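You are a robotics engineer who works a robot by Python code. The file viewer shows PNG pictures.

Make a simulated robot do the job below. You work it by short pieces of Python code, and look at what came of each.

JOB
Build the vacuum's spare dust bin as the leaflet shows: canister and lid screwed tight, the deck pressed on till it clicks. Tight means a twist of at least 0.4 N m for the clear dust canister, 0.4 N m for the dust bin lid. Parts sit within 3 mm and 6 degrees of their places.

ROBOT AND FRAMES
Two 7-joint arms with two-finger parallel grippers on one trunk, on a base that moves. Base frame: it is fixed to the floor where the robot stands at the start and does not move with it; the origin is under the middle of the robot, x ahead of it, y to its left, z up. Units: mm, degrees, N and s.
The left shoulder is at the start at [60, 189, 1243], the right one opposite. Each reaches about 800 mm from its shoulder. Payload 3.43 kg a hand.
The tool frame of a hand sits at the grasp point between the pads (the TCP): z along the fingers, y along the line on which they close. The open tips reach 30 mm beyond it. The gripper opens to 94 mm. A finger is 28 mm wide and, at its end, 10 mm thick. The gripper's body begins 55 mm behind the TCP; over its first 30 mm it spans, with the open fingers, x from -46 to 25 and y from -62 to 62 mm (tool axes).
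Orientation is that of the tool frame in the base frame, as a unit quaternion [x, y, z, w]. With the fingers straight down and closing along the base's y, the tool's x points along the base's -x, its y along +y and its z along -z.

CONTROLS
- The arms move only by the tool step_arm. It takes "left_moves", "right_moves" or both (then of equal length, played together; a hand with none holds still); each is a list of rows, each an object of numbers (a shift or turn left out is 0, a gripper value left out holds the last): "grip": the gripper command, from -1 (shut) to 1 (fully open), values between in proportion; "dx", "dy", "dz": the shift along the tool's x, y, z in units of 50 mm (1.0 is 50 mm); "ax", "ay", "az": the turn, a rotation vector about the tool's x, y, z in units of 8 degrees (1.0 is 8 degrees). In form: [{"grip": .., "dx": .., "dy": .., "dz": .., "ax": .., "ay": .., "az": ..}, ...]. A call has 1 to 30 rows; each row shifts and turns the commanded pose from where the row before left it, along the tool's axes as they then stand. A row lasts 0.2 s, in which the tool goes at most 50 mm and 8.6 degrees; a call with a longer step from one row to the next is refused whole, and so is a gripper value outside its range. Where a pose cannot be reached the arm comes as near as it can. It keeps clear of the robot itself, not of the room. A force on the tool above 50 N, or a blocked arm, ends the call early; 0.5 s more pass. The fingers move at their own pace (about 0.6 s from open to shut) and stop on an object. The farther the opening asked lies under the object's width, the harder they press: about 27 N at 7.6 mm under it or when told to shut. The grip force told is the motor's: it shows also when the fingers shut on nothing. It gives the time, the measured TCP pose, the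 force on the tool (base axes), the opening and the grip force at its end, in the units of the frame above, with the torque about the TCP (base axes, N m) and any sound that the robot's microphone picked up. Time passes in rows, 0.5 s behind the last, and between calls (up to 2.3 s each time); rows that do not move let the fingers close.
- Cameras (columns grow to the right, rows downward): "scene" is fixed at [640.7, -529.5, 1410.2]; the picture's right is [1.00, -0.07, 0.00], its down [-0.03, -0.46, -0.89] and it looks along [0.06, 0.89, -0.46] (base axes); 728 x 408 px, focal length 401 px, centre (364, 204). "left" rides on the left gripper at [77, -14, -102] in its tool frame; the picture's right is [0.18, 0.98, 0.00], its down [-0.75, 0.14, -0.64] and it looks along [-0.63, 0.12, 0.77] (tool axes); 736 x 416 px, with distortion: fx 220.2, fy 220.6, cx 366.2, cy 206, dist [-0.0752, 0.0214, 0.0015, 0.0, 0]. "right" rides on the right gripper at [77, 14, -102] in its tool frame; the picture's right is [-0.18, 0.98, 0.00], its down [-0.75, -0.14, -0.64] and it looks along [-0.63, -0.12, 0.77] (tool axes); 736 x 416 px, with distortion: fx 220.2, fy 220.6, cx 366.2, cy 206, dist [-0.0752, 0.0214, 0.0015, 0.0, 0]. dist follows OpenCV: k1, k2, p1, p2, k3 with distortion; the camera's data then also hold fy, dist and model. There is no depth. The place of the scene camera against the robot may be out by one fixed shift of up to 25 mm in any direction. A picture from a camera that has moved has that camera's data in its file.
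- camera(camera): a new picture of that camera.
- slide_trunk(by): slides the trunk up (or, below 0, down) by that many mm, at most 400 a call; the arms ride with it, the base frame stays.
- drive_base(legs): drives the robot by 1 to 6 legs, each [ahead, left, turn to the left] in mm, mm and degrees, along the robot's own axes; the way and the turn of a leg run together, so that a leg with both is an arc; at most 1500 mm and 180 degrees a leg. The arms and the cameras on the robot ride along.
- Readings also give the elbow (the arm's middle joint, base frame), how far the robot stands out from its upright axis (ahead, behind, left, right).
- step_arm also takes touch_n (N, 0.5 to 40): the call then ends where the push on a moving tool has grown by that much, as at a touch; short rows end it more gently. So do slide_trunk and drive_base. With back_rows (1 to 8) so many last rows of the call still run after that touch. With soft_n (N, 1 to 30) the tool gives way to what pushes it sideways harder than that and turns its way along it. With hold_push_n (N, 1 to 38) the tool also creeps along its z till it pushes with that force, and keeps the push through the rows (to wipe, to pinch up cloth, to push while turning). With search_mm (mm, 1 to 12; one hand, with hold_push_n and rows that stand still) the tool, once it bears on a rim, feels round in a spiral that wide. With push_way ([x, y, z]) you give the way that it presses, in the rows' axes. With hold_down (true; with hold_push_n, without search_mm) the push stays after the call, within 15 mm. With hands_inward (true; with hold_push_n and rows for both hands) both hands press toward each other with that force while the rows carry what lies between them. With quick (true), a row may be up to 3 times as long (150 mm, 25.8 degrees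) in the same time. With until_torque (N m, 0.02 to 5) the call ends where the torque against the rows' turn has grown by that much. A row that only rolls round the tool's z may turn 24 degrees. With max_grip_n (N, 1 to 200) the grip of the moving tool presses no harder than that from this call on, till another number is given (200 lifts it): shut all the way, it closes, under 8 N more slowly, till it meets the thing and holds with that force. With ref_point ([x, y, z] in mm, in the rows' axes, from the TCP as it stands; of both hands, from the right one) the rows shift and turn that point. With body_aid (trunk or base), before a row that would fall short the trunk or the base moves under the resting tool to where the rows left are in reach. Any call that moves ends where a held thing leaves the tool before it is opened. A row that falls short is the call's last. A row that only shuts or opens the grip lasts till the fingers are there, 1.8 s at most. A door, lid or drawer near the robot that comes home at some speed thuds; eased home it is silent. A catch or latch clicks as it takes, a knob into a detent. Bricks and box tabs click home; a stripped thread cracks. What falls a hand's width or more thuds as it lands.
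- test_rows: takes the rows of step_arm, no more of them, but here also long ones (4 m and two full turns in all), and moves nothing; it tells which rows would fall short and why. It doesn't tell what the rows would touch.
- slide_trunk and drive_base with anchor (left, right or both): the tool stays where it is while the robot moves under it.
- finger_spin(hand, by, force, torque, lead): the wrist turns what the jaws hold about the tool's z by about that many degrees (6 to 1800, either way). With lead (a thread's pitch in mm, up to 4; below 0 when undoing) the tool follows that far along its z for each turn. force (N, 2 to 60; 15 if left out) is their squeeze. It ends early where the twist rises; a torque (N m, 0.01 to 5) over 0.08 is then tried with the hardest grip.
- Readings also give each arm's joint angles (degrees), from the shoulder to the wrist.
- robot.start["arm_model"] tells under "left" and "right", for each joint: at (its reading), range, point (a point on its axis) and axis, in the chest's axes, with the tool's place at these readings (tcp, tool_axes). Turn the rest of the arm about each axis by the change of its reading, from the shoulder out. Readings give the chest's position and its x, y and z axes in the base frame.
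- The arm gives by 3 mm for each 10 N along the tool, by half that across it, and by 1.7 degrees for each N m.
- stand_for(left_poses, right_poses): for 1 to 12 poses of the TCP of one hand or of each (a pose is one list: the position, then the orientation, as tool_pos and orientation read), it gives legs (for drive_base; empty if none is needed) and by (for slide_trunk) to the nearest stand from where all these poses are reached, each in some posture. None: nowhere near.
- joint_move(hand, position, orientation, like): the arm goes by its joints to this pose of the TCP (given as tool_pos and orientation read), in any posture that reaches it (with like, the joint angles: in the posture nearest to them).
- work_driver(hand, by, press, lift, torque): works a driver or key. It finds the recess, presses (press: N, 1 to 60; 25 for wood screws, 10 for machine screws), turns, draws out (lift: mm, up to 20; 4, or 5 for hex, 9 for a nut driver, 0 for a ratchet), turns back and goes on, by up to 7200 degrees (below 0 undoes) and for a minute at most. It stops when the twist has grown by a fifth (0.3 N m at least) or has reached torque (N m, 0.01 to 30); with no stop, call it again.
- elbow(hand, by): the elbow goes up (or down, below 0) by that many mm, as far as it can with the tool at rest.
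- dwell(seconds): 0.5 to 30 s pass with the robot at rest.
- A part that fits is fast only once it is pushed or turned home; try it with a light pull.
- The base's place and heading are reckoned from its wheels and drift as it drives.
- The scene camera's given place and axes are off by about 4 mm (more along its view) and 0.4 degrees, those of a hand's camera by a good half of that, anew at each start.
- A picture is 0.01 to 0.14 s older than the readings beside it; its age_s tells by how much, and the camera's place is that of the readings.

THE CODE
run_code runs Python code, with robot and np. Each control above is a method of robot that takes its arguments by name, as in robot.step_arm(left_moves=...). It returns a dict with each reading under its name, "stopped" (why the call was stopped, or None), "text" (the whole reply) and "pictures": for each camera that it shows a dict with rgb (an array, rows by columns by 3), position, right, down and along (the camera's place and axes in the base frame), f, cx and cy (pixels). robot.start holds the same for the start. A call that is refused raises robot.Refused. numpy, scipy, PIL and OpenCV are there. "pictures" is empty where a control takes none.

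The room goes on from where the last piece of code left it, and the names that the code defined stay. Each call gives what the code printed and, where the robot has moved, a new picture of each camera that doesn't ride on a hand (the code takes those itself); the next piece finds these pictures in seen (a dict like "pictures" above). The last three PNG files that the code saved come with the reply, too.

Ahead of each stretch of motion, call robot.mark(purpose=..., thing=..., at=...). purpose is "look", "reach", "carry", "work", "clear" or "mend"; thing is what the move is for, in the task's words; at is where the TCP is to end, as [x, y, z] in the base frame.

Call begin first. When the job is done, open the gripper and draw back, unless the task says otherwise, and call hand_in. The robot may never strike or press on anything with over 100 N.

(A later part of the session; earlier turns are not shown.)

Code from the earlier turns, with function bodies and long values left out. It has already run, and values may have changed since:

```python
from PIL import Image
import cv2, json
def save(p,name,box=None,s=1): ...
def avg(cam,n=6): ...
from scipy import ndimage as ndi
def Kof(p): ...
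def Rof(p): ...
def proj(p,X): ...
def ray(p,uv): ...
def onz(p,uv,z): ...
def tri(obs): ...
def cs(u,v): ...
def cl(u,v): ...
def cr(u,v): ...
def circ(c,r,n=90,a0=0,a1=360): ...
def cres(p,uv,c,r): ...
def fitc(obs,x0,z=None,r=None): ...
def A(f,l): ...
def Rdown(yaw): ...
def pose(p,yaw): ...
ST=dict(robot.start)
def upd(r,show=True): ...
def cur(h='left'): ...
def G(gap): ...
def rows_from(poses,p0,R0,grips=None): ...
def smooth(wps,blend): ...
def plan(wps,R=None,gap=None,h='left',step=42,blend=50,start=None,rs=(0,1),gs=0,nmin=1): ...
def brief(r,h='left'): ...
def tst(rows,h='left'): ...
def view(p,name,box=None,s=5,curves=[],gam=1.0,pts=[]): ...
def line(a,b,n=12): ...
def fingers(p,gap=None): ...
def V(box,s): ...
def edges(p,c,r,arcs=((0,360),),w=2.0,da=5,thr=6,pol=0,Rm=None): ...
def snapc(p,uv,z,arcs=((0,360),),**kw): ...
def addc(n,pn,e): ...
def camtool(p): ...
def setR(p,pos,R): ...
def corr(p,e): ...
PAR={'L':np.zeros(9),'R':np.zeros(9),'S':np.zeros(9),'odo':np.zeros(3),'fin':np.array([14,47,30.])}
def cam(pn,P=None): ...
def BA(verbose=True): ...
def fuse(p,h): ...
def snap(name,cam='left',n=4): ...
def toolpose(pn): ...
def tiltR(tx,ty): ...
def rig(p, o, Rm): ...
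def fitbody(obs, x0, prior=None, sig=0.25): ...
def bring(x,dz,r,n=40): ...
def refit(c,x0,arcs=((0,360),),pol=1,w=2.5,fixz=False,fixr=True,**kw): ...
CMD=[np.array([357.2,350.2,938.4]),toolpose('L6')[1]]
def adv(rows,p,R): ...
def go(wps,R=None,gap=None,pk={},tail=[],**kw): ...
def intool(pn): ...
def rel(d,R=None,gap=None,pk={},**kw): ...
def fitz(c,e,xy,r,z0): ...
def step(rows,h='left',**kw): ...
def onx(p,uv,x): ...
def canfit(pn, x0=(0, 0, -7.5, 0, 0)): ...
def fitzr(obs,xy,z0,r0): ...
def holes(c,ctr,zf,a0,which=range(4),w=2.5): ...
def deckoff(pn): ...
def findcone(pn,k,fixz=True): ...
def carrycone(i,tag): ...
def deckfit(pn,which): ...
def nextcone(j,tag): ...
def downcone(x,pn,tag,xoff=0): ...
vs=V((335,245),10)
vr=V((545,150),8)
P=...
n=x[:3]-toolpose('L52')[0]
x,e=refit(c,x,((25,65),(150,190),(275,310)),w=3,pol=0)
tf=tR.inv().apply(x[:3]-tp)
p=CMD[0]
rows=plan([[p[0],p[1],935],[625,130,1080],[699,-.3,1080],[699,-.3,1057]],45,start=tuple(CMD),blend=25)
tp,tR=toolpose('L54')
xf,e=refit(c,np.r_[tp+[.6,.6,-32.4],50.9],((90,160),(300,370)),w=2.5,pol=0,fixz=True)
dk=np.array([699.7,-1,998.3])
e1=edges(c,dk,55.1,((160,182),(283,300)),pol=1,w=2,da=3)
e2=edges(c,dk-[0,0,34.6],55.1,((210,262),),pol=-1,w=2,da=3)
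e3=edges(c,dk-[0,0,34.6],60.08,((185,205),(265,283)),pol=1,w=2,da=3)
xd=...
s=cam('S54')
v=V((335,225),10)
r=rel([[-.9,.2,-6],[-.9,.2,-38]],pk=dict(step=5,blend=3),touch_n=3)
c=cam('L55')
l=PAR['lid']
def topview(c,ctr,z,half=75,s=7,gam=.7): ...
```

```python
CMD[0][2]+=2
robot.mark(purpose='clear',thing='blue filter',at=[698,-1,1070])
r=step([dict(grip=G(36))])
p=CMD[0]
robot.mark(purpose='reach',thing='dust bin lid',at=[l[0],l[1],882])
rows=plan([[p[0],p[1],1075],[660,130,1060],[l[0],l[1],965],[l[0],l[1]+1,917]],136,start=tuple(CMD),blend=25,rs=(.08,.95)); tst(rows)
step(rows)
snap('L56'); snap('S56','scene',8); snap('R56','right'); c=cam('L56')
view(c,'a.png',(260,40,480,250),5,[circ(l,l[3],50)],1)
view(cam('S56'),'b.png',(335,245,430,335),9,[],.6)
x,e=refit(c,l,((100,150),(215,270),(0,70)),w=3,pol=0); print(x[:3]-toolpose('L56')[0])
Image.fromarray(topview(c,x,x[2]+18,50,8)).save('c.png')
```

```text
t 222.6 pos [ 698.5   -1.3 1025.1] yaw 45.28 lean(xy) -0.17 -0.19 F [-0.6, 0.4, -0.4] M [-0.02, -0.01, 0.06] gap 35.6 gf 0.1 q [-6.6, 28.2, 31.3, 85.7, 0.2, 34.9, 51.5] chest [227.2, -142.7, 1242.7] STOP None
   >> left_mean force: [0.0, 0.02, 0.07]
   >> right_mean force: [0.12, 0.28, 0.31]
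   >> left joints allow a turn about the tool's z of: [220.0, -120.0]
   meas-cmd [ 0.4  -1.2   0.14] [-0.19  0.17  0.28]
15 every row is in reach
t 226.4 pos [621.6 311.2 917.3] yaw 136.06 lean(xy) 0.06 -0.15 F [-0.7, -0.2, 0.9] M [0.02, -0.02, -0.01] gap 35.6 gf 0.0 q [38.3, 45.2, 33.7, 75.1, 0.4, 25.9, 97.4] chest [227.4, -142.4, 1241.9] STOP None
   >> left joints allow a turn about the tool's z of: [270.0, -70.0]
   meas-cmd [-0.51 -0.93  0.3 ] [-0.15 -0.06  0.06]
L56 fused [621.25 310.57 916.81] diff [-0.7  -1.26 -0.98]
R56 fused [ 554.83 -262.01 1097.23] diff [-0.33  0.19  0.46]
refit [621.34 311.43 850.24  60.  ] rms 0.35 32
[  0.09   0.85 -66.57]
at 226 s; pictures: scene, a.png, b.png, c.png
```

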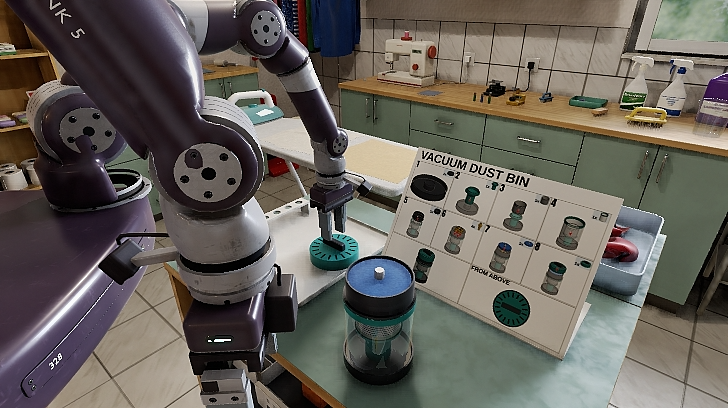

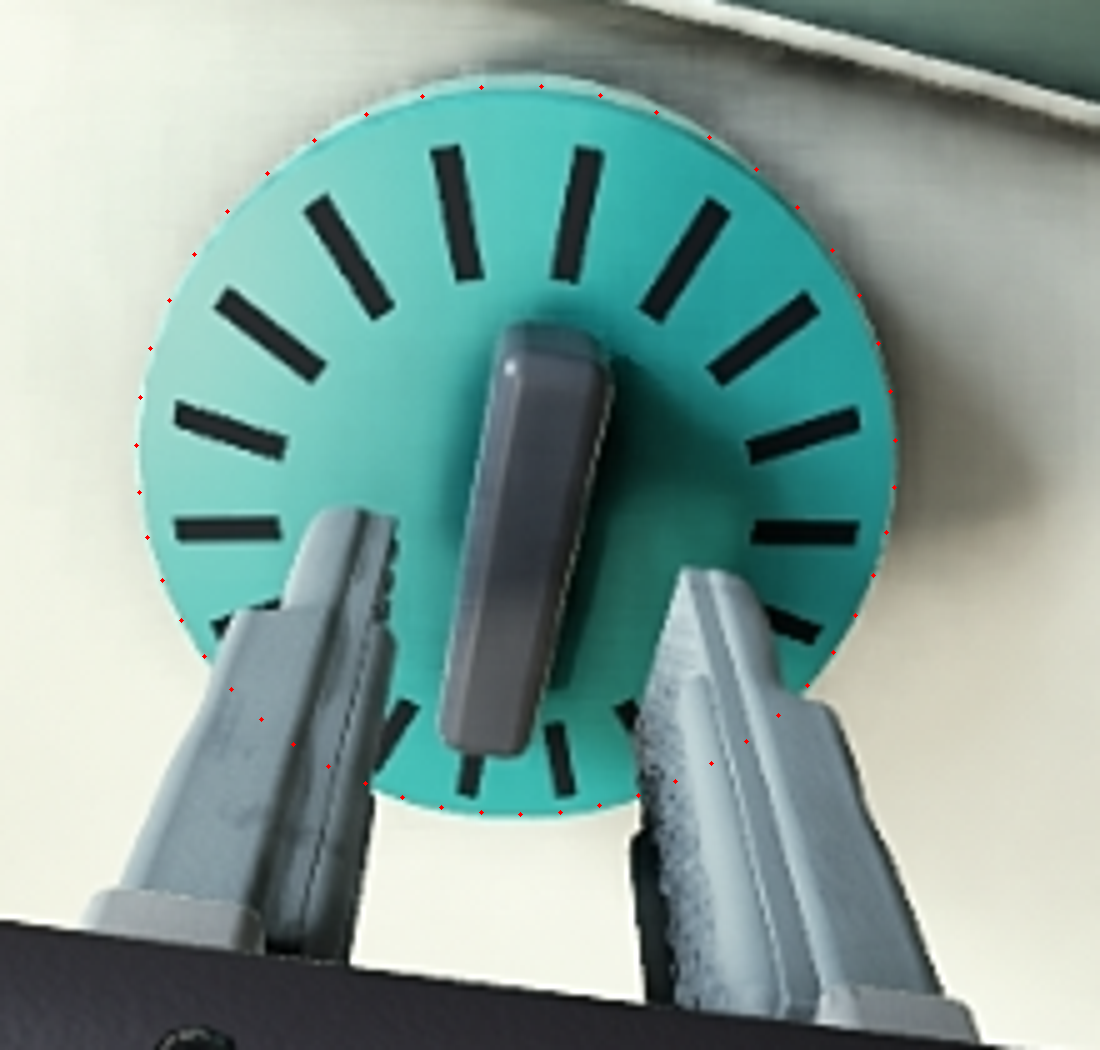

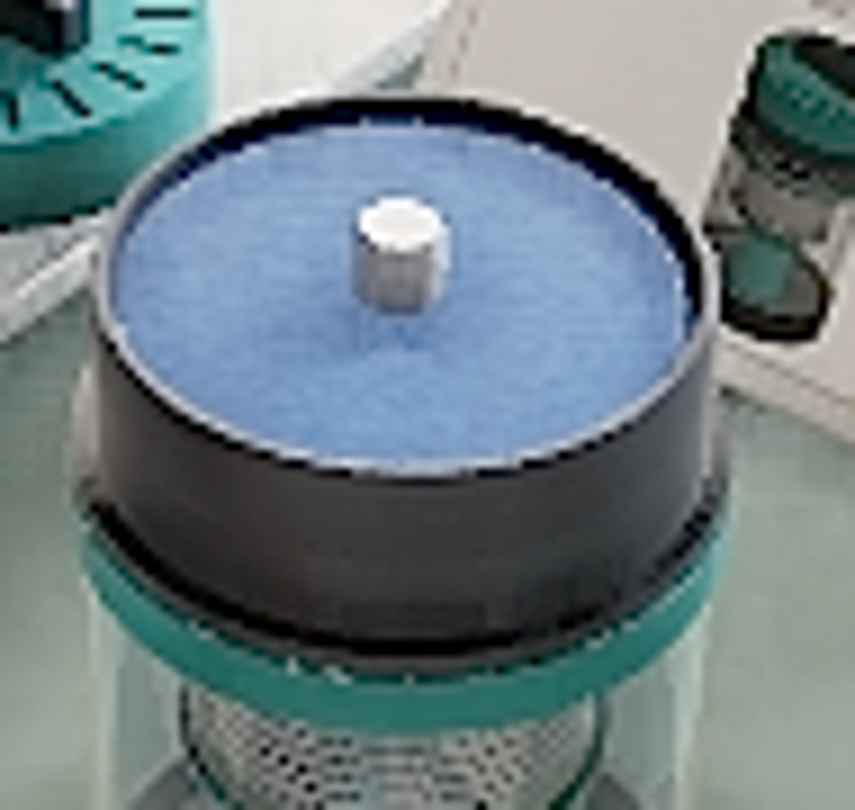

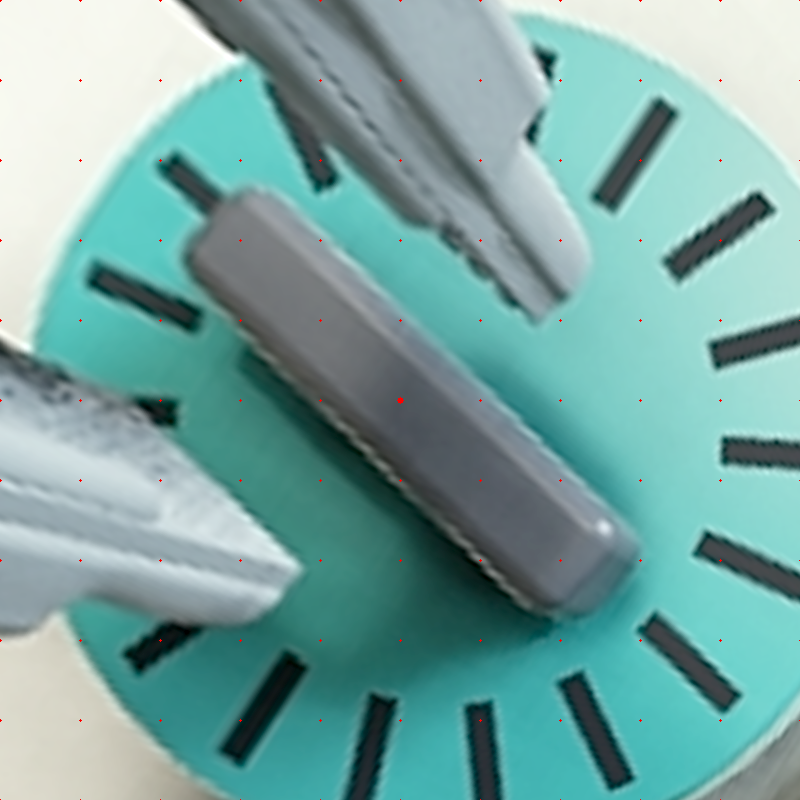

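```python
def lidfit(pn,ctr,rfix=None):
    c=cam(pn); img=c['rgb'].astype(float); dark=(img[...,1]-img[...,0]<22)&(img[...,1]<120)
    lab,n=ndi.label(dark); pts=[]
    for i,sl in enumerate(ndi.find_objects(lab)):
        yy,xx=np.nonzero(lab[sl]==i+1)
        if not 30<len(yy)<400: continue
        P=onz(c,np.c_[xx+sl[1].start,yy+sl[0].start],ctr[2]); rr=np.linalg.norm(P[:,:2]-ctr[:2],axis=1)
        if rr.min()>33 and rr.max()<58 and np.ptp(rr)>14.5: pts.append(proj(c,P.mean(0))[0])
    x,rms=fitc([(c,np.array(pts))],np.r_[ctr[:3],46],z=None if rfix else ctr[2],r=rfix); print('lid',x,'rms %.2f'%rms,len(pts)); return x
x0=lidfit('L56',x[:3]); n=x0[:3]-toolpose('L56')[0]; print(n); assert np.linalg.norm(n[:2])<3
r=rel([[n[0],n[1],-12],[n[0],n[1],n[2]+31.7]],pk=dict(step=14),touch_n=4)
snap('L57'); x=lidfit('L57',x0[:3],x0[3]); tp,tR=toolpose('L57'); tl=tR.inv().apply(x[:3]-tp); print(tl)
assert np.linalg.norm(tl[:2])<1.8 and 29<tl[2]<34
r=step([dict(grip=-1)]); assert 10<ST['left_finger_gap']<18
robot.mark(purpose='carry',thing='dust bin lid',at=[699,-1,1050])
p=CMD[0]
rows=plan([[p[0],p[1],945],[655,135,1097],[699,-.5,1097],[699,-.5,1070]],153,start=tuple(CMD),blend=25,rs=(.2,.9)); tst(rows)
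step(rows)
snap('L58'); snap('S58','scene'); snap('R58','right'); c=cam('L58')
view(c,'a.png',(250,20,490,260),5,[circ([699.5,-1.3,963.7],60.1,60)],.7)
view(cam('S58'),'b.png',(335,215,430,335),10,[],.6)
view(cam('R58'),'c.png',(545,150,715,285),7,[],0.6)
```

```text
lid [621.37 311.89 850.24  46.53] rms 0.44 11
[  0.12   1.32 -66.57]
t 228.2 pos [621.3 312.5 882.7] yaw 136.06 lean(xy) 0.06 -0.15 F [-0.5, -0.2, -0.3] M [0.03, 0.0, 0.0] gap 35.6 gf 0.0 q [38.5, 51.1, 33.8, 71.2, 0.4, 23.8, 97.2] chest [227.5, -142.3, 1241.9] STOP None
   >> left joints allow a turn about the tool's z of: [270.0, -70.0]
   meas-cmd [-0.93 -0.96  0.57] [-0.15 -0.06  0.06]
L57 fused [621.29 312.73 882.36] diff [-0.02  0.46 -0.68]
lid [621.15 312.14 849.74  46.53] rms 0.18 10
[ 0.23  0.5  32.62]
t 228.8 pos [621.1 312.4 883.2] yaw 136.06 lean(xy) 0.06 -0.15 F [0.0, 0.1, 0.7] M [-0.02, -0.01, 0.02] gap 15.3 gf 27.1 q [38.5, 51.0, 33.8, 71.2, 0.4, 24.0, 97.2] chest [227.5, -142.3, 1241.9] STOP None
   >> left_mean force: [-0.18, -0.24, -0.17]
   >> right_mean force: [0.23, 0.13, 0.25]
   >> left joints allow a turn about the tool's z of: [270.0, -70.0]
   meas-cmd [-1.13 -1.06  1.07] [-0.15 -0.06  0.06]
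13 every row is in reach
t 232.5 pos [ 700.6   -0.8 1069.4] yaw 153.07 lean(xy) -0.03 -0.11 F [0.2, 0.2, -1.3] M [-0.03, -0.01, -0.01] gap 15.2 gf 26.8 q [-6.4, 23.9, 28.4, 86.5, 0.0, 41.0, 159.5] chest [227.9, -141.9, 1243.6] STOP None
   >> left joints allow a turn about the tool's z of: [330.0, -10.0]
   meas-cmd [ 1.6 -0.3 -0.6] [-0.11  0.03  0.07]
L58 fused [ 701.17   -0.44 1069.72] diff [1.13 0.72 0.64]
R58 fused [ 556.19 -263.21 1097.82] diff [2.58 0.58 1.64]
at 233 s; pictures: scene, a.png, b.png, c.png
```

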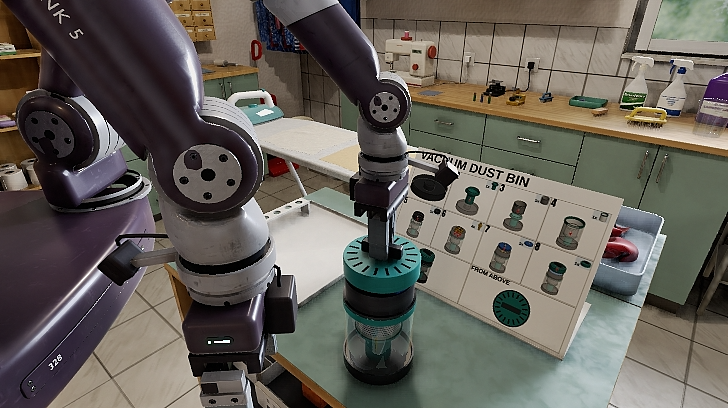

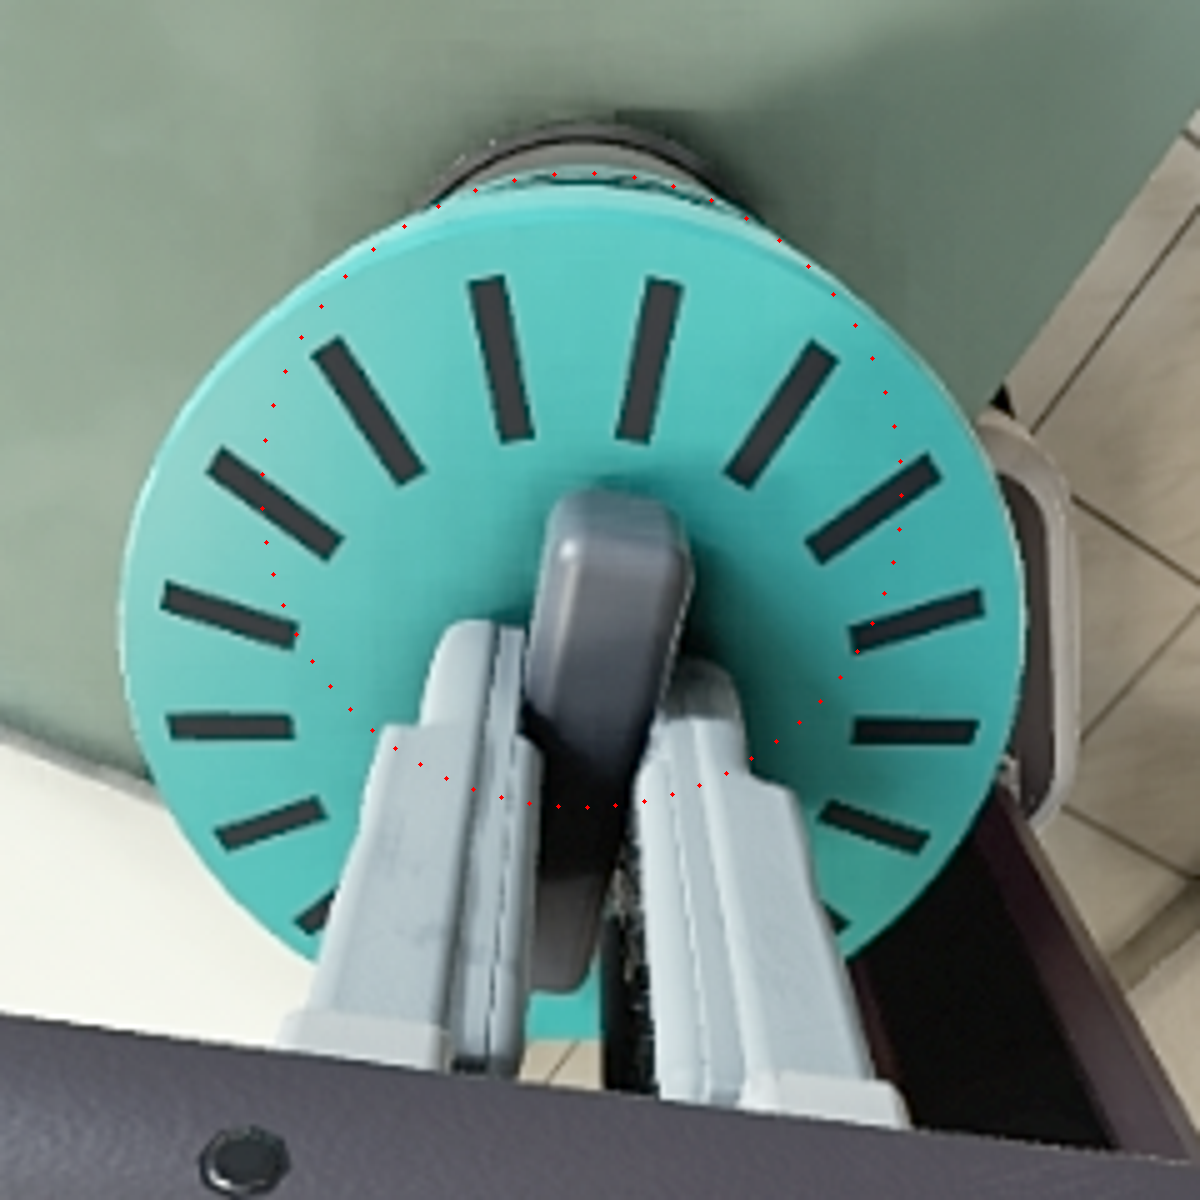

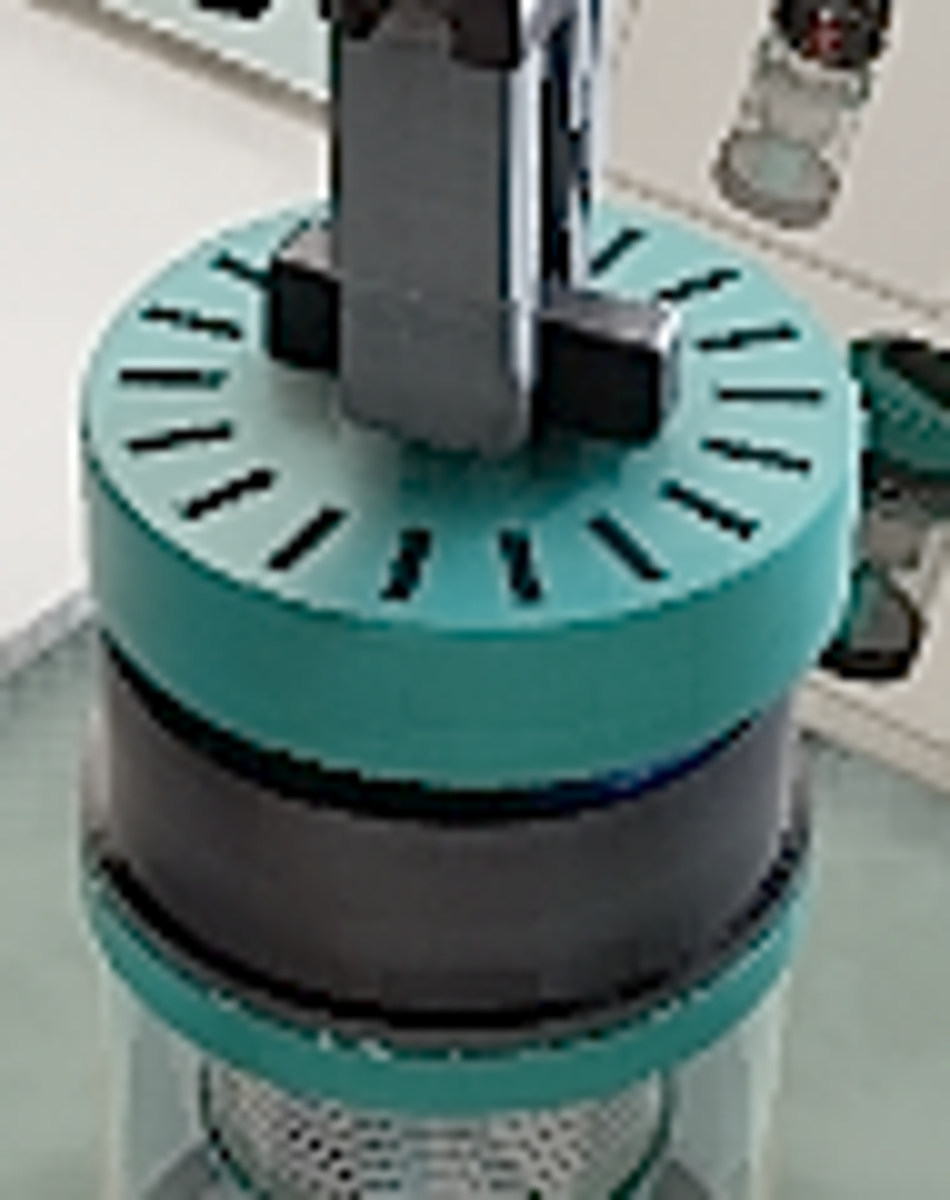

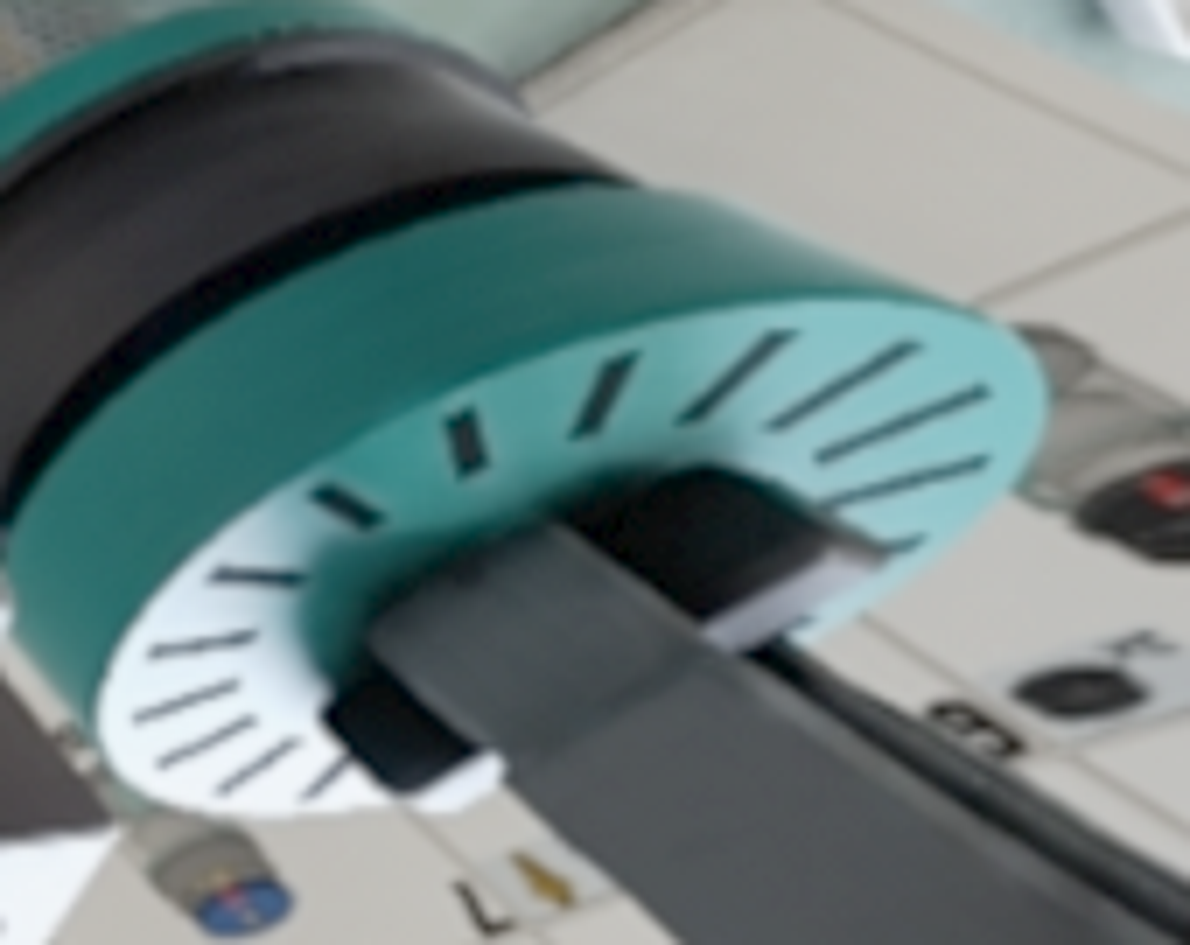

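```python
def lidoff(tag,ztop):
    s=cam('S'+tag); r_=cam('R'+tag)
    L=np.array([702.5,-1.5,ztop]); K=np.array([701.6,-1.8,943.5])
    for it in range(3):
        w=2.5 if it==0 else 1.5
        o=[(s,edges(s,L,60,((15,60),(130,190),(200,345)),w=w)),(r_,edges(r_,L,60,((-20,25),(110,190),(200,300)),w=w))]
        L=fitc(o,np.r_[L,60],r=60)[0][:3]
        o2=[(s,edges(s,K,60.4,((195,345),),w=w,pol=0)),(r_,edges(r_,K,60.4,((165,295),),w=w,pol=0))]
        K=fitc(o2,np.r_[K,60],r=60.4)[0][:3]
    print('lid',fitc(o,np.r_[L,60],r=60),'collar',fitc(o2,np.r_[K,60],r=60.4),'need',K-L)
    for (cc,e),(c2,e2) in zip(o,o2): print('  single',fitc([(c2,e2)],np.r_[K,60],z=K[2],r=60.4)[0][:2]-fitc([(cc,e)],np.r_[L,60],z=L[2])[0][:2])
    return L,K,o,o2
Lc,Kc,o,o2=lidoff('58',1036)
tp,tR=toolpose('L58'); xl=lidfit('L58',tp-[0,0,32.6],46.53)
e=edges(c,[699,-1,839.5],59.9,((-55,20),),pol=1,w=2.5,da=3); print('base in hand cam',fitc([(c,e)],[699,-1,839.5,60],z=839.5,r=59.9))
view(cam('S58'),'b.png',(335,215,430,335),9,[circ(Lc,60,50),circ(Lc-[0,0,29],60,50),circ(Kc,60.4,50),circ(Kc+[0,0,53.5],55.1,50)],.6,[o[0][1],o2[0][1]])
```

```text
lid (array([ 703.84,   -2.02, 1036.18,   60.  ]), np.float64(0.38224953428235753)) collar (array([701.05,  -5.03, 947.89,  60.4 ]), np.float64(0.5067855911657638)) need [ -2.79  -3.01 -88.29]
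  single [-2.82 -3.25]
  single [ 4.94 -8.06]
lid [ 701.75   -0.5  1037.65   46.53] rms 0.15 12
base in hand cam (array([698.54,  -1.53, 839.5 ,  59.9 ]), np.float64(0.09795224159327787))
at 233 s; pictures: b.png
```

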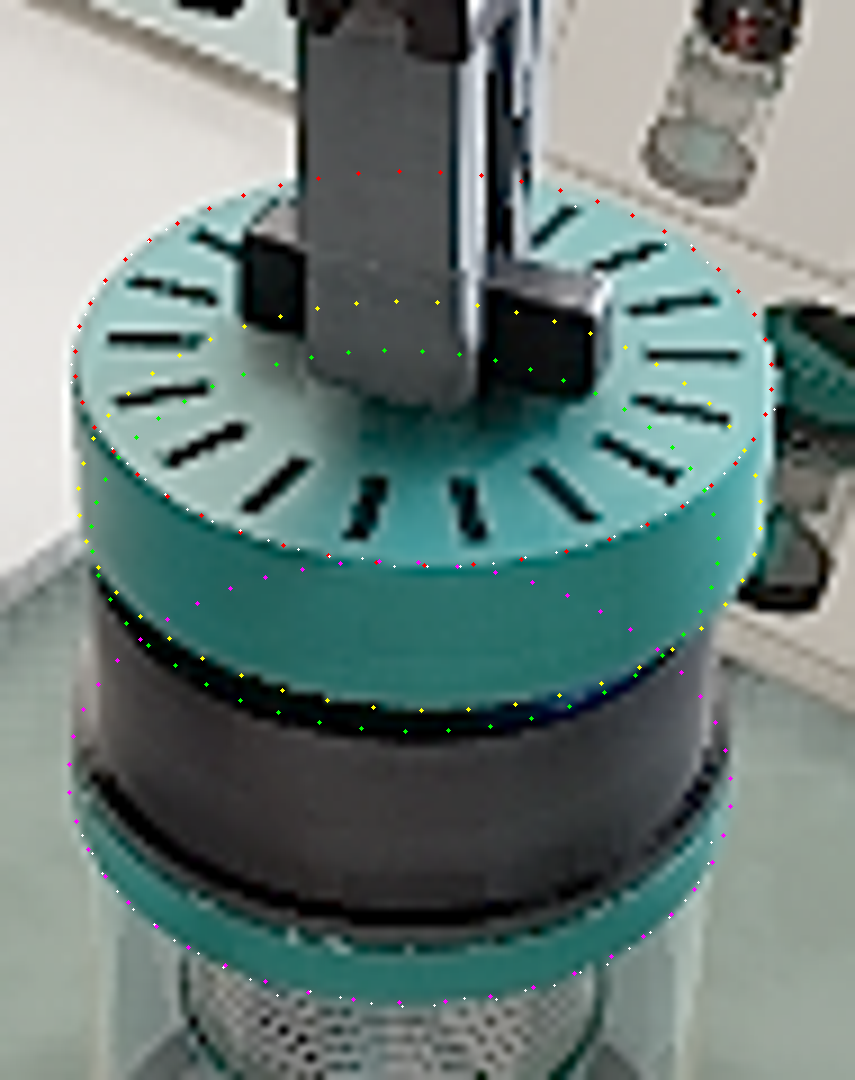

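```python
r=rel([[-2.1,-.2,-5],[-2.1,-.2,-28]],pk=dict(step=4,blend=2),touch_n=4)
snap('L59'); snap('S59','scene'); snap('R59','right'); c=cam('L59')
tp,tR=toolpose('L59'); xl=lidfit('L59',tp-[0,0,32.6],46.53); print(tR.inv().apply(xl[:3]-tp))
view(c,'a.png',(250,20,490,260),4,[circ([699.5,-1.3,963.7],60.1,60)],.7)
view(cam('S59'),'b.png',(335,215,430,335),9,[],.6)
view(cam('R59'),'c.png',(545,150,715,285),6,[],0.6)
```

```text
t 234.6 pos [ 697.7   -1.2 1052.9] yaw 153.07 lean(xy) -0.05 -0.22 F [0.6, 0.6, 0.3] M [-0.05, -0.04, 0.04] gap 15.2 gf 26.8 q [-6.5, 25.2, 29.7, 86.7, 0.1, 38.3, 159.5] chest [227.7, -142.0, 1243.5] STOP stopped in row 8 (left hand): the force on the tool changed by as much as was asked; the commanded pose now lies on the row's line, as far along as the tool got
   >> left joints allow a turn about the tool's z of: [330.0, -10.0]
   >> stopped in row 8 (left hand): the force on the tool changed by as much as was asked; the commanded pose now lies on the row's line, as far along as the tool got
   CMD est [ 696.9    -0.7  1053.53]
L59 fused [ 697.85   -0.95 1053.42] diff [0.3  0.5  1.04]
R59 fused [ 556.14 -263.21 1097.77] diff [2.68 0.59 1.53]
lid [ 698.46   -1.08 1021.57   46.53] rms 0.12 12
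[ 0.58 -0.18 31.85]
at 235 s; pictures: scene, a.png, b.png, c.png
```

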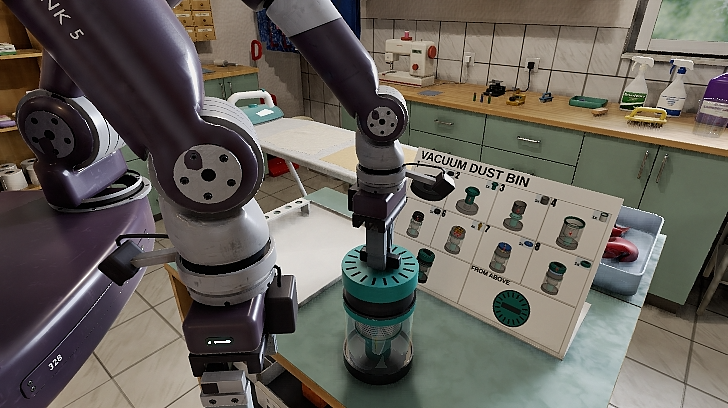

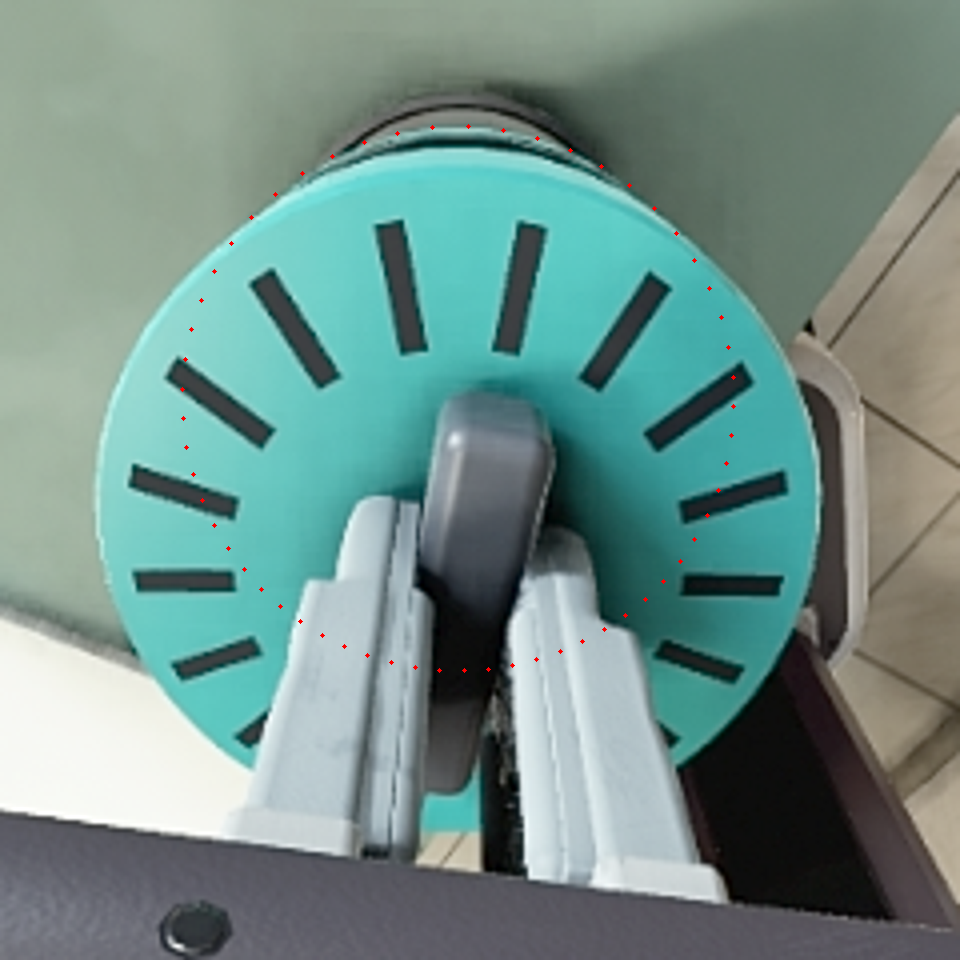

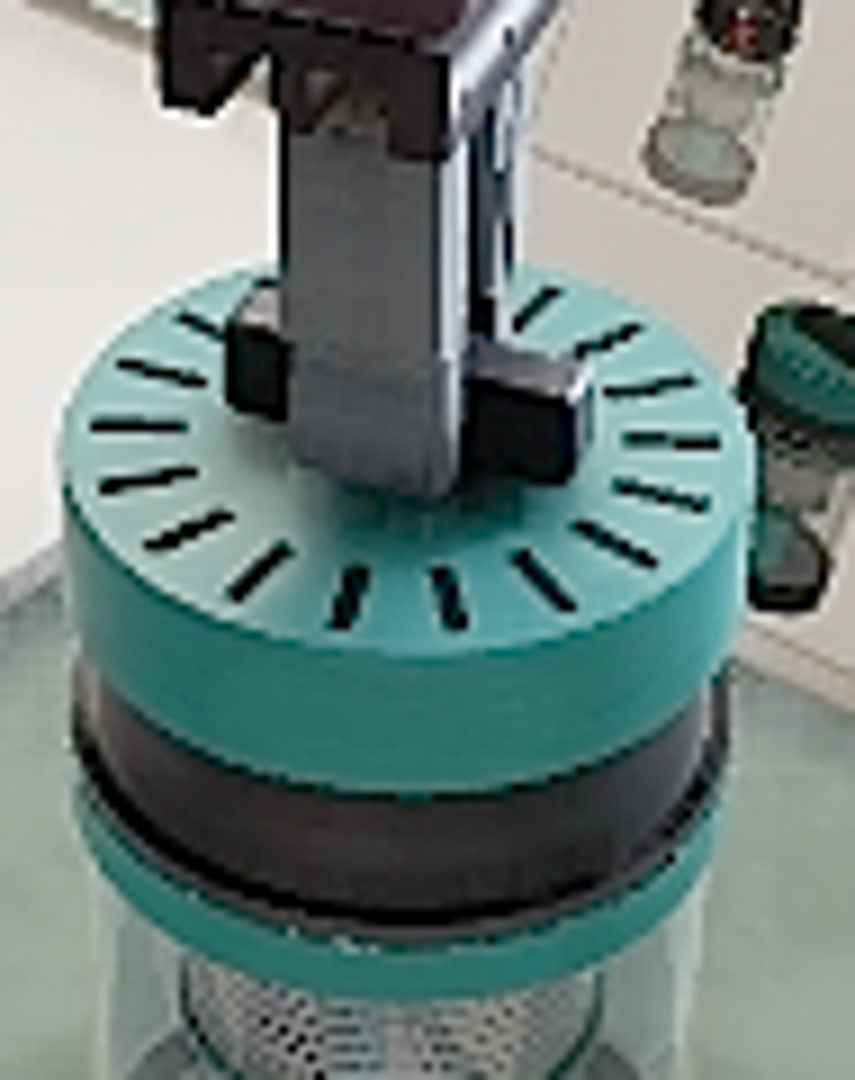

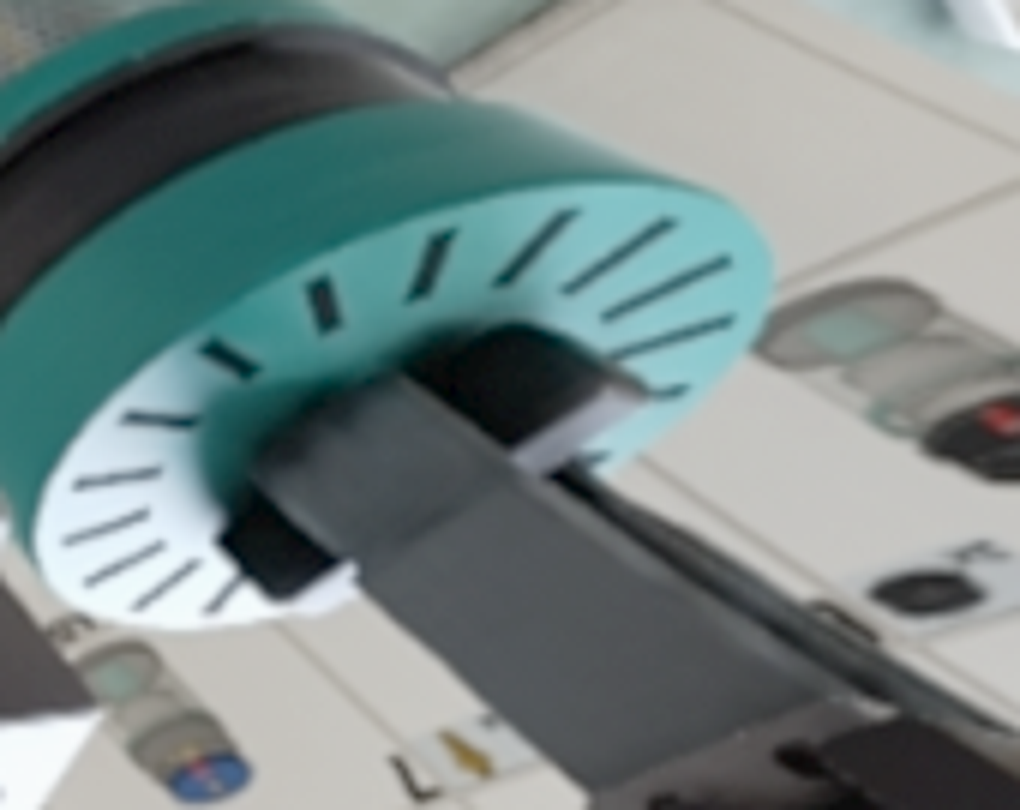

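```python
robot.mark(purpose='work',thing='dust bin lid',at=[698,-1,1049])
rows=[{},{},{}]+[dict(az=a/8) for a in [5,9]+[12]*25]
r=step(rows,hold_push_n=15,until_torque=0.3)
snap('L60'); snap('S60','scene'); snap('R60','right'); c=cam('L60')
tp,tR=toolpose('L60'); xl=lidfit('L60',tp-[0,0,32],46.53); print(tR.inv().apply(xl[:3]-tp))
view(c,'a.png',(250,20,490,260),4,[],.7)
a=view(cam('S59'),None,(335,230,430,395),7,[],0.6); b=view(cam('S60'),None,(335,230,430,395),7,[],0.6)
Image.fromarray(np.hstack([a,b])).save('b.png')
```

```text
t 241.1 pos [ 698.6   -1.3 1050.3] yaw -160.77 lean(xy) 0.04 -0.23 F [-2.7, -1.9, 12.9] M [-0.02, 0.11, 0.08] gap 15.2 gf 26.9 q [-6.5, 25.9, 29.8, 86.1, 0.2, 38.1, -154.6] chest [226.8, -143.1, 1241.8] STOP None
   >> left joints allow a turn about the tool's z of: [10.0, -320.0]
   CMD est [ 696.9    -0.7  1050.93]
L60 fused [ 698.57   -1.02 1049.97] diff [-0.05  0.55 -0.65]
R60 fused [ 553.88 -263.61 1097.86] diff [0.17 0.38 0.72]
lid [ 699.1    -0.81 1018.2    46.53] rms 0.13 12
[ 0.57 -0.11 31.78]
at 241 s; pictures: scene, a.png, b.png
```

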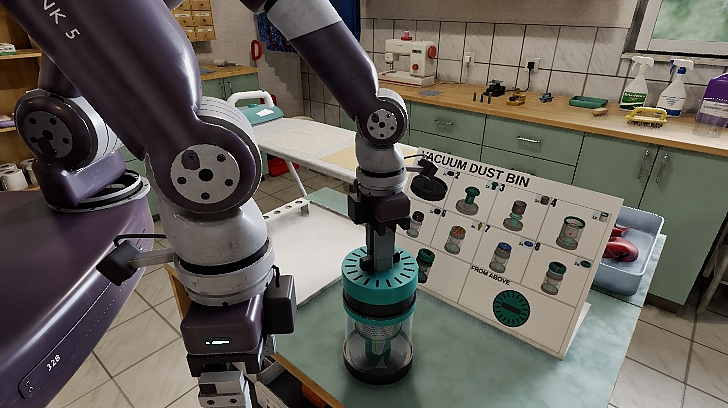

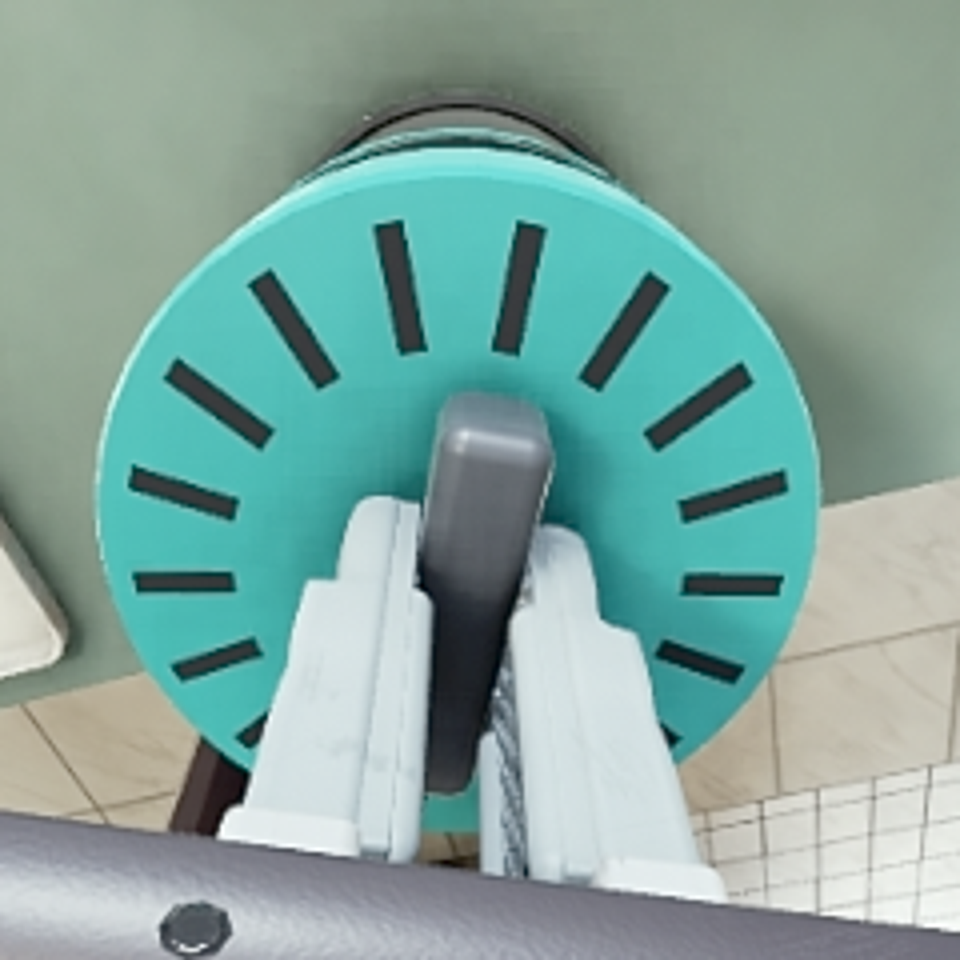

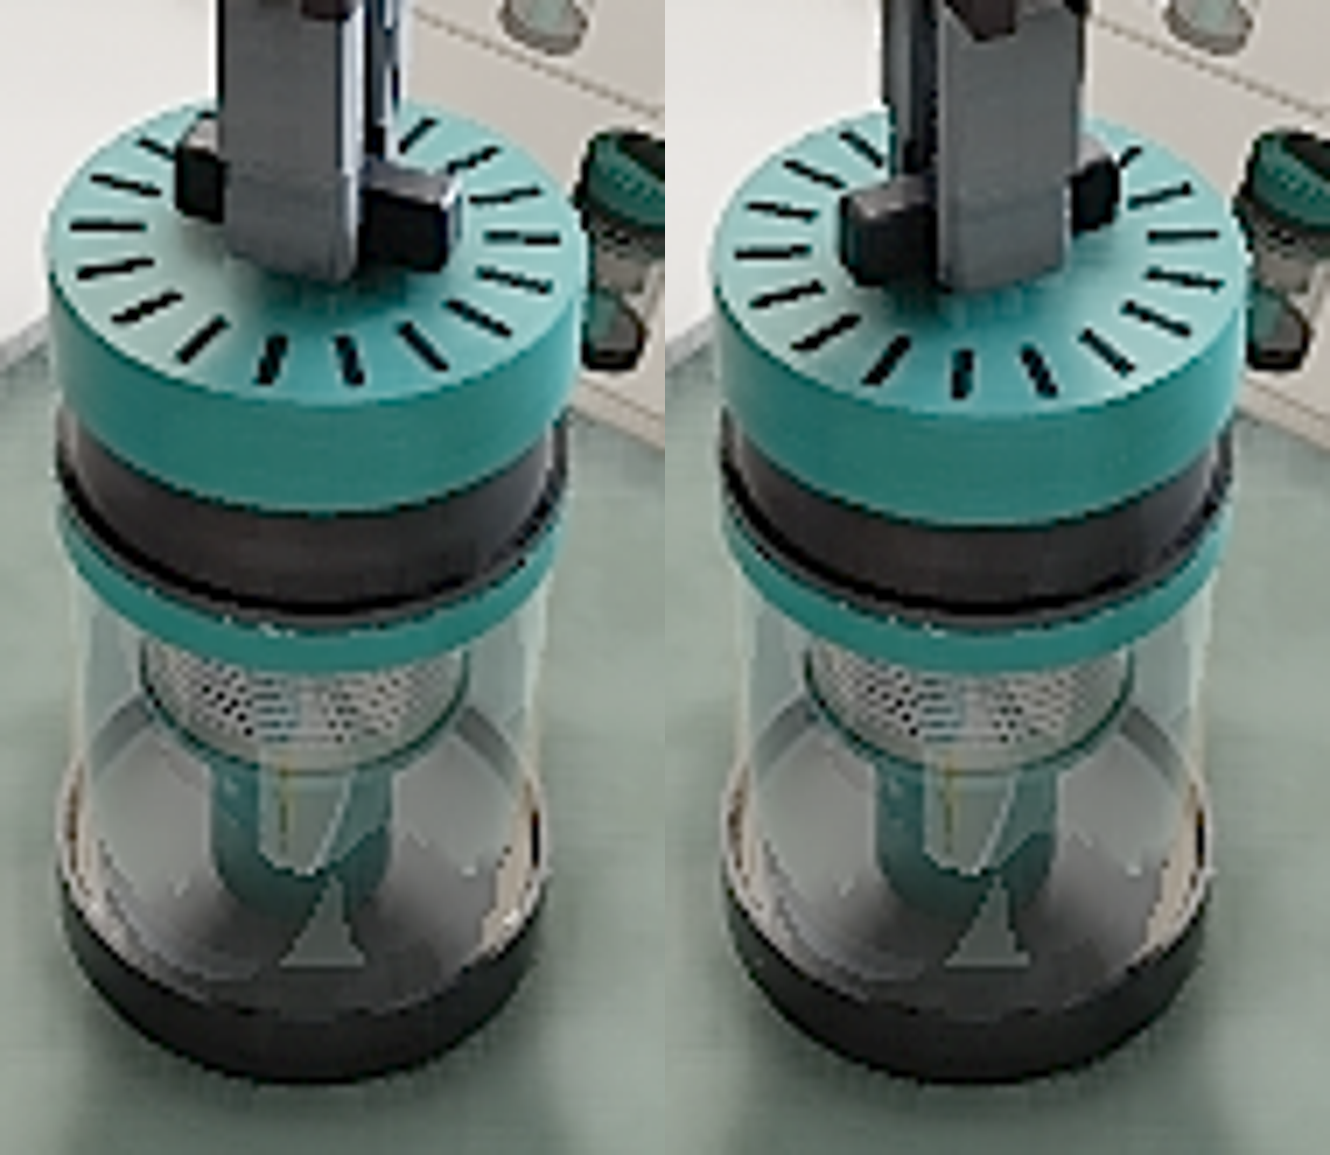

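```python
r=step([dict(dz=-6.5/50),dict(grip=G(86))]); assert ST['left_finger_gap']>83; CMD[0][2]=ST['left_tool_pos'][2]
r=step([dict(az=-a/8) for a in [10]+[23]*7+[9]])
snap('L61'); c=cam('L61'); tp,tR=toolpose('L61'); xl=lidfit('L61',tp-[0,0,32],46.53); t=tR.inv().apply(xl[:3]-tp); print(t)
view(c,'a.png',(220,20,520,270),4,[],.7)
```

```text
t 241.9 pos [ 695.7   -0.5 1050.4] yaw -160.89 lean(xy) -0.06 -0.36 F [-0.2, -0.4, 0.4] M [-0.02, 0.01, 0.01] gap 86.1 gf 0.1 q [-6.4, 25.3, 30.1, 86.8, 0.2, 37.7, -154.7] chest [226.9, -142.9, 1242.7] STOP None
   >> left joints allow a turn about the tool's z of: [10.0, -320.0]
   meas-cmd [-1.2   0.2  -7.03] [-0.36  0.06  0.11]
t 244.3 pos [ 699.1    0.4 1049.7] yaw 19.00 lean(xy) -0.11 -0.02 F [-0.8, 0.7, 2.7] M [0.01, -0.04, -0.05] gap 86.1 gf 0.2 q [-6.4, 25.7, 29.8, 86.5, 0.0, 38.0, 25.4] chest [227.0, -143.0, 1242.7] STOP None
   >> left joints allow a turn about the tool's z of: [190.0, -140.0]
   meas-cmd [ 2.2  1.1 -0.7] [-0.02  0.11  0.  ]
L61 fused [ 699.03    0.07 1049.39] diff [-0.15 -0.66 -0.62]
lid [ 699.51    0.   1018.13   46.53] rms 0.24 9
[-0.45 -0.27 31.26]
at 244 s; pictures: scene, a.png
```

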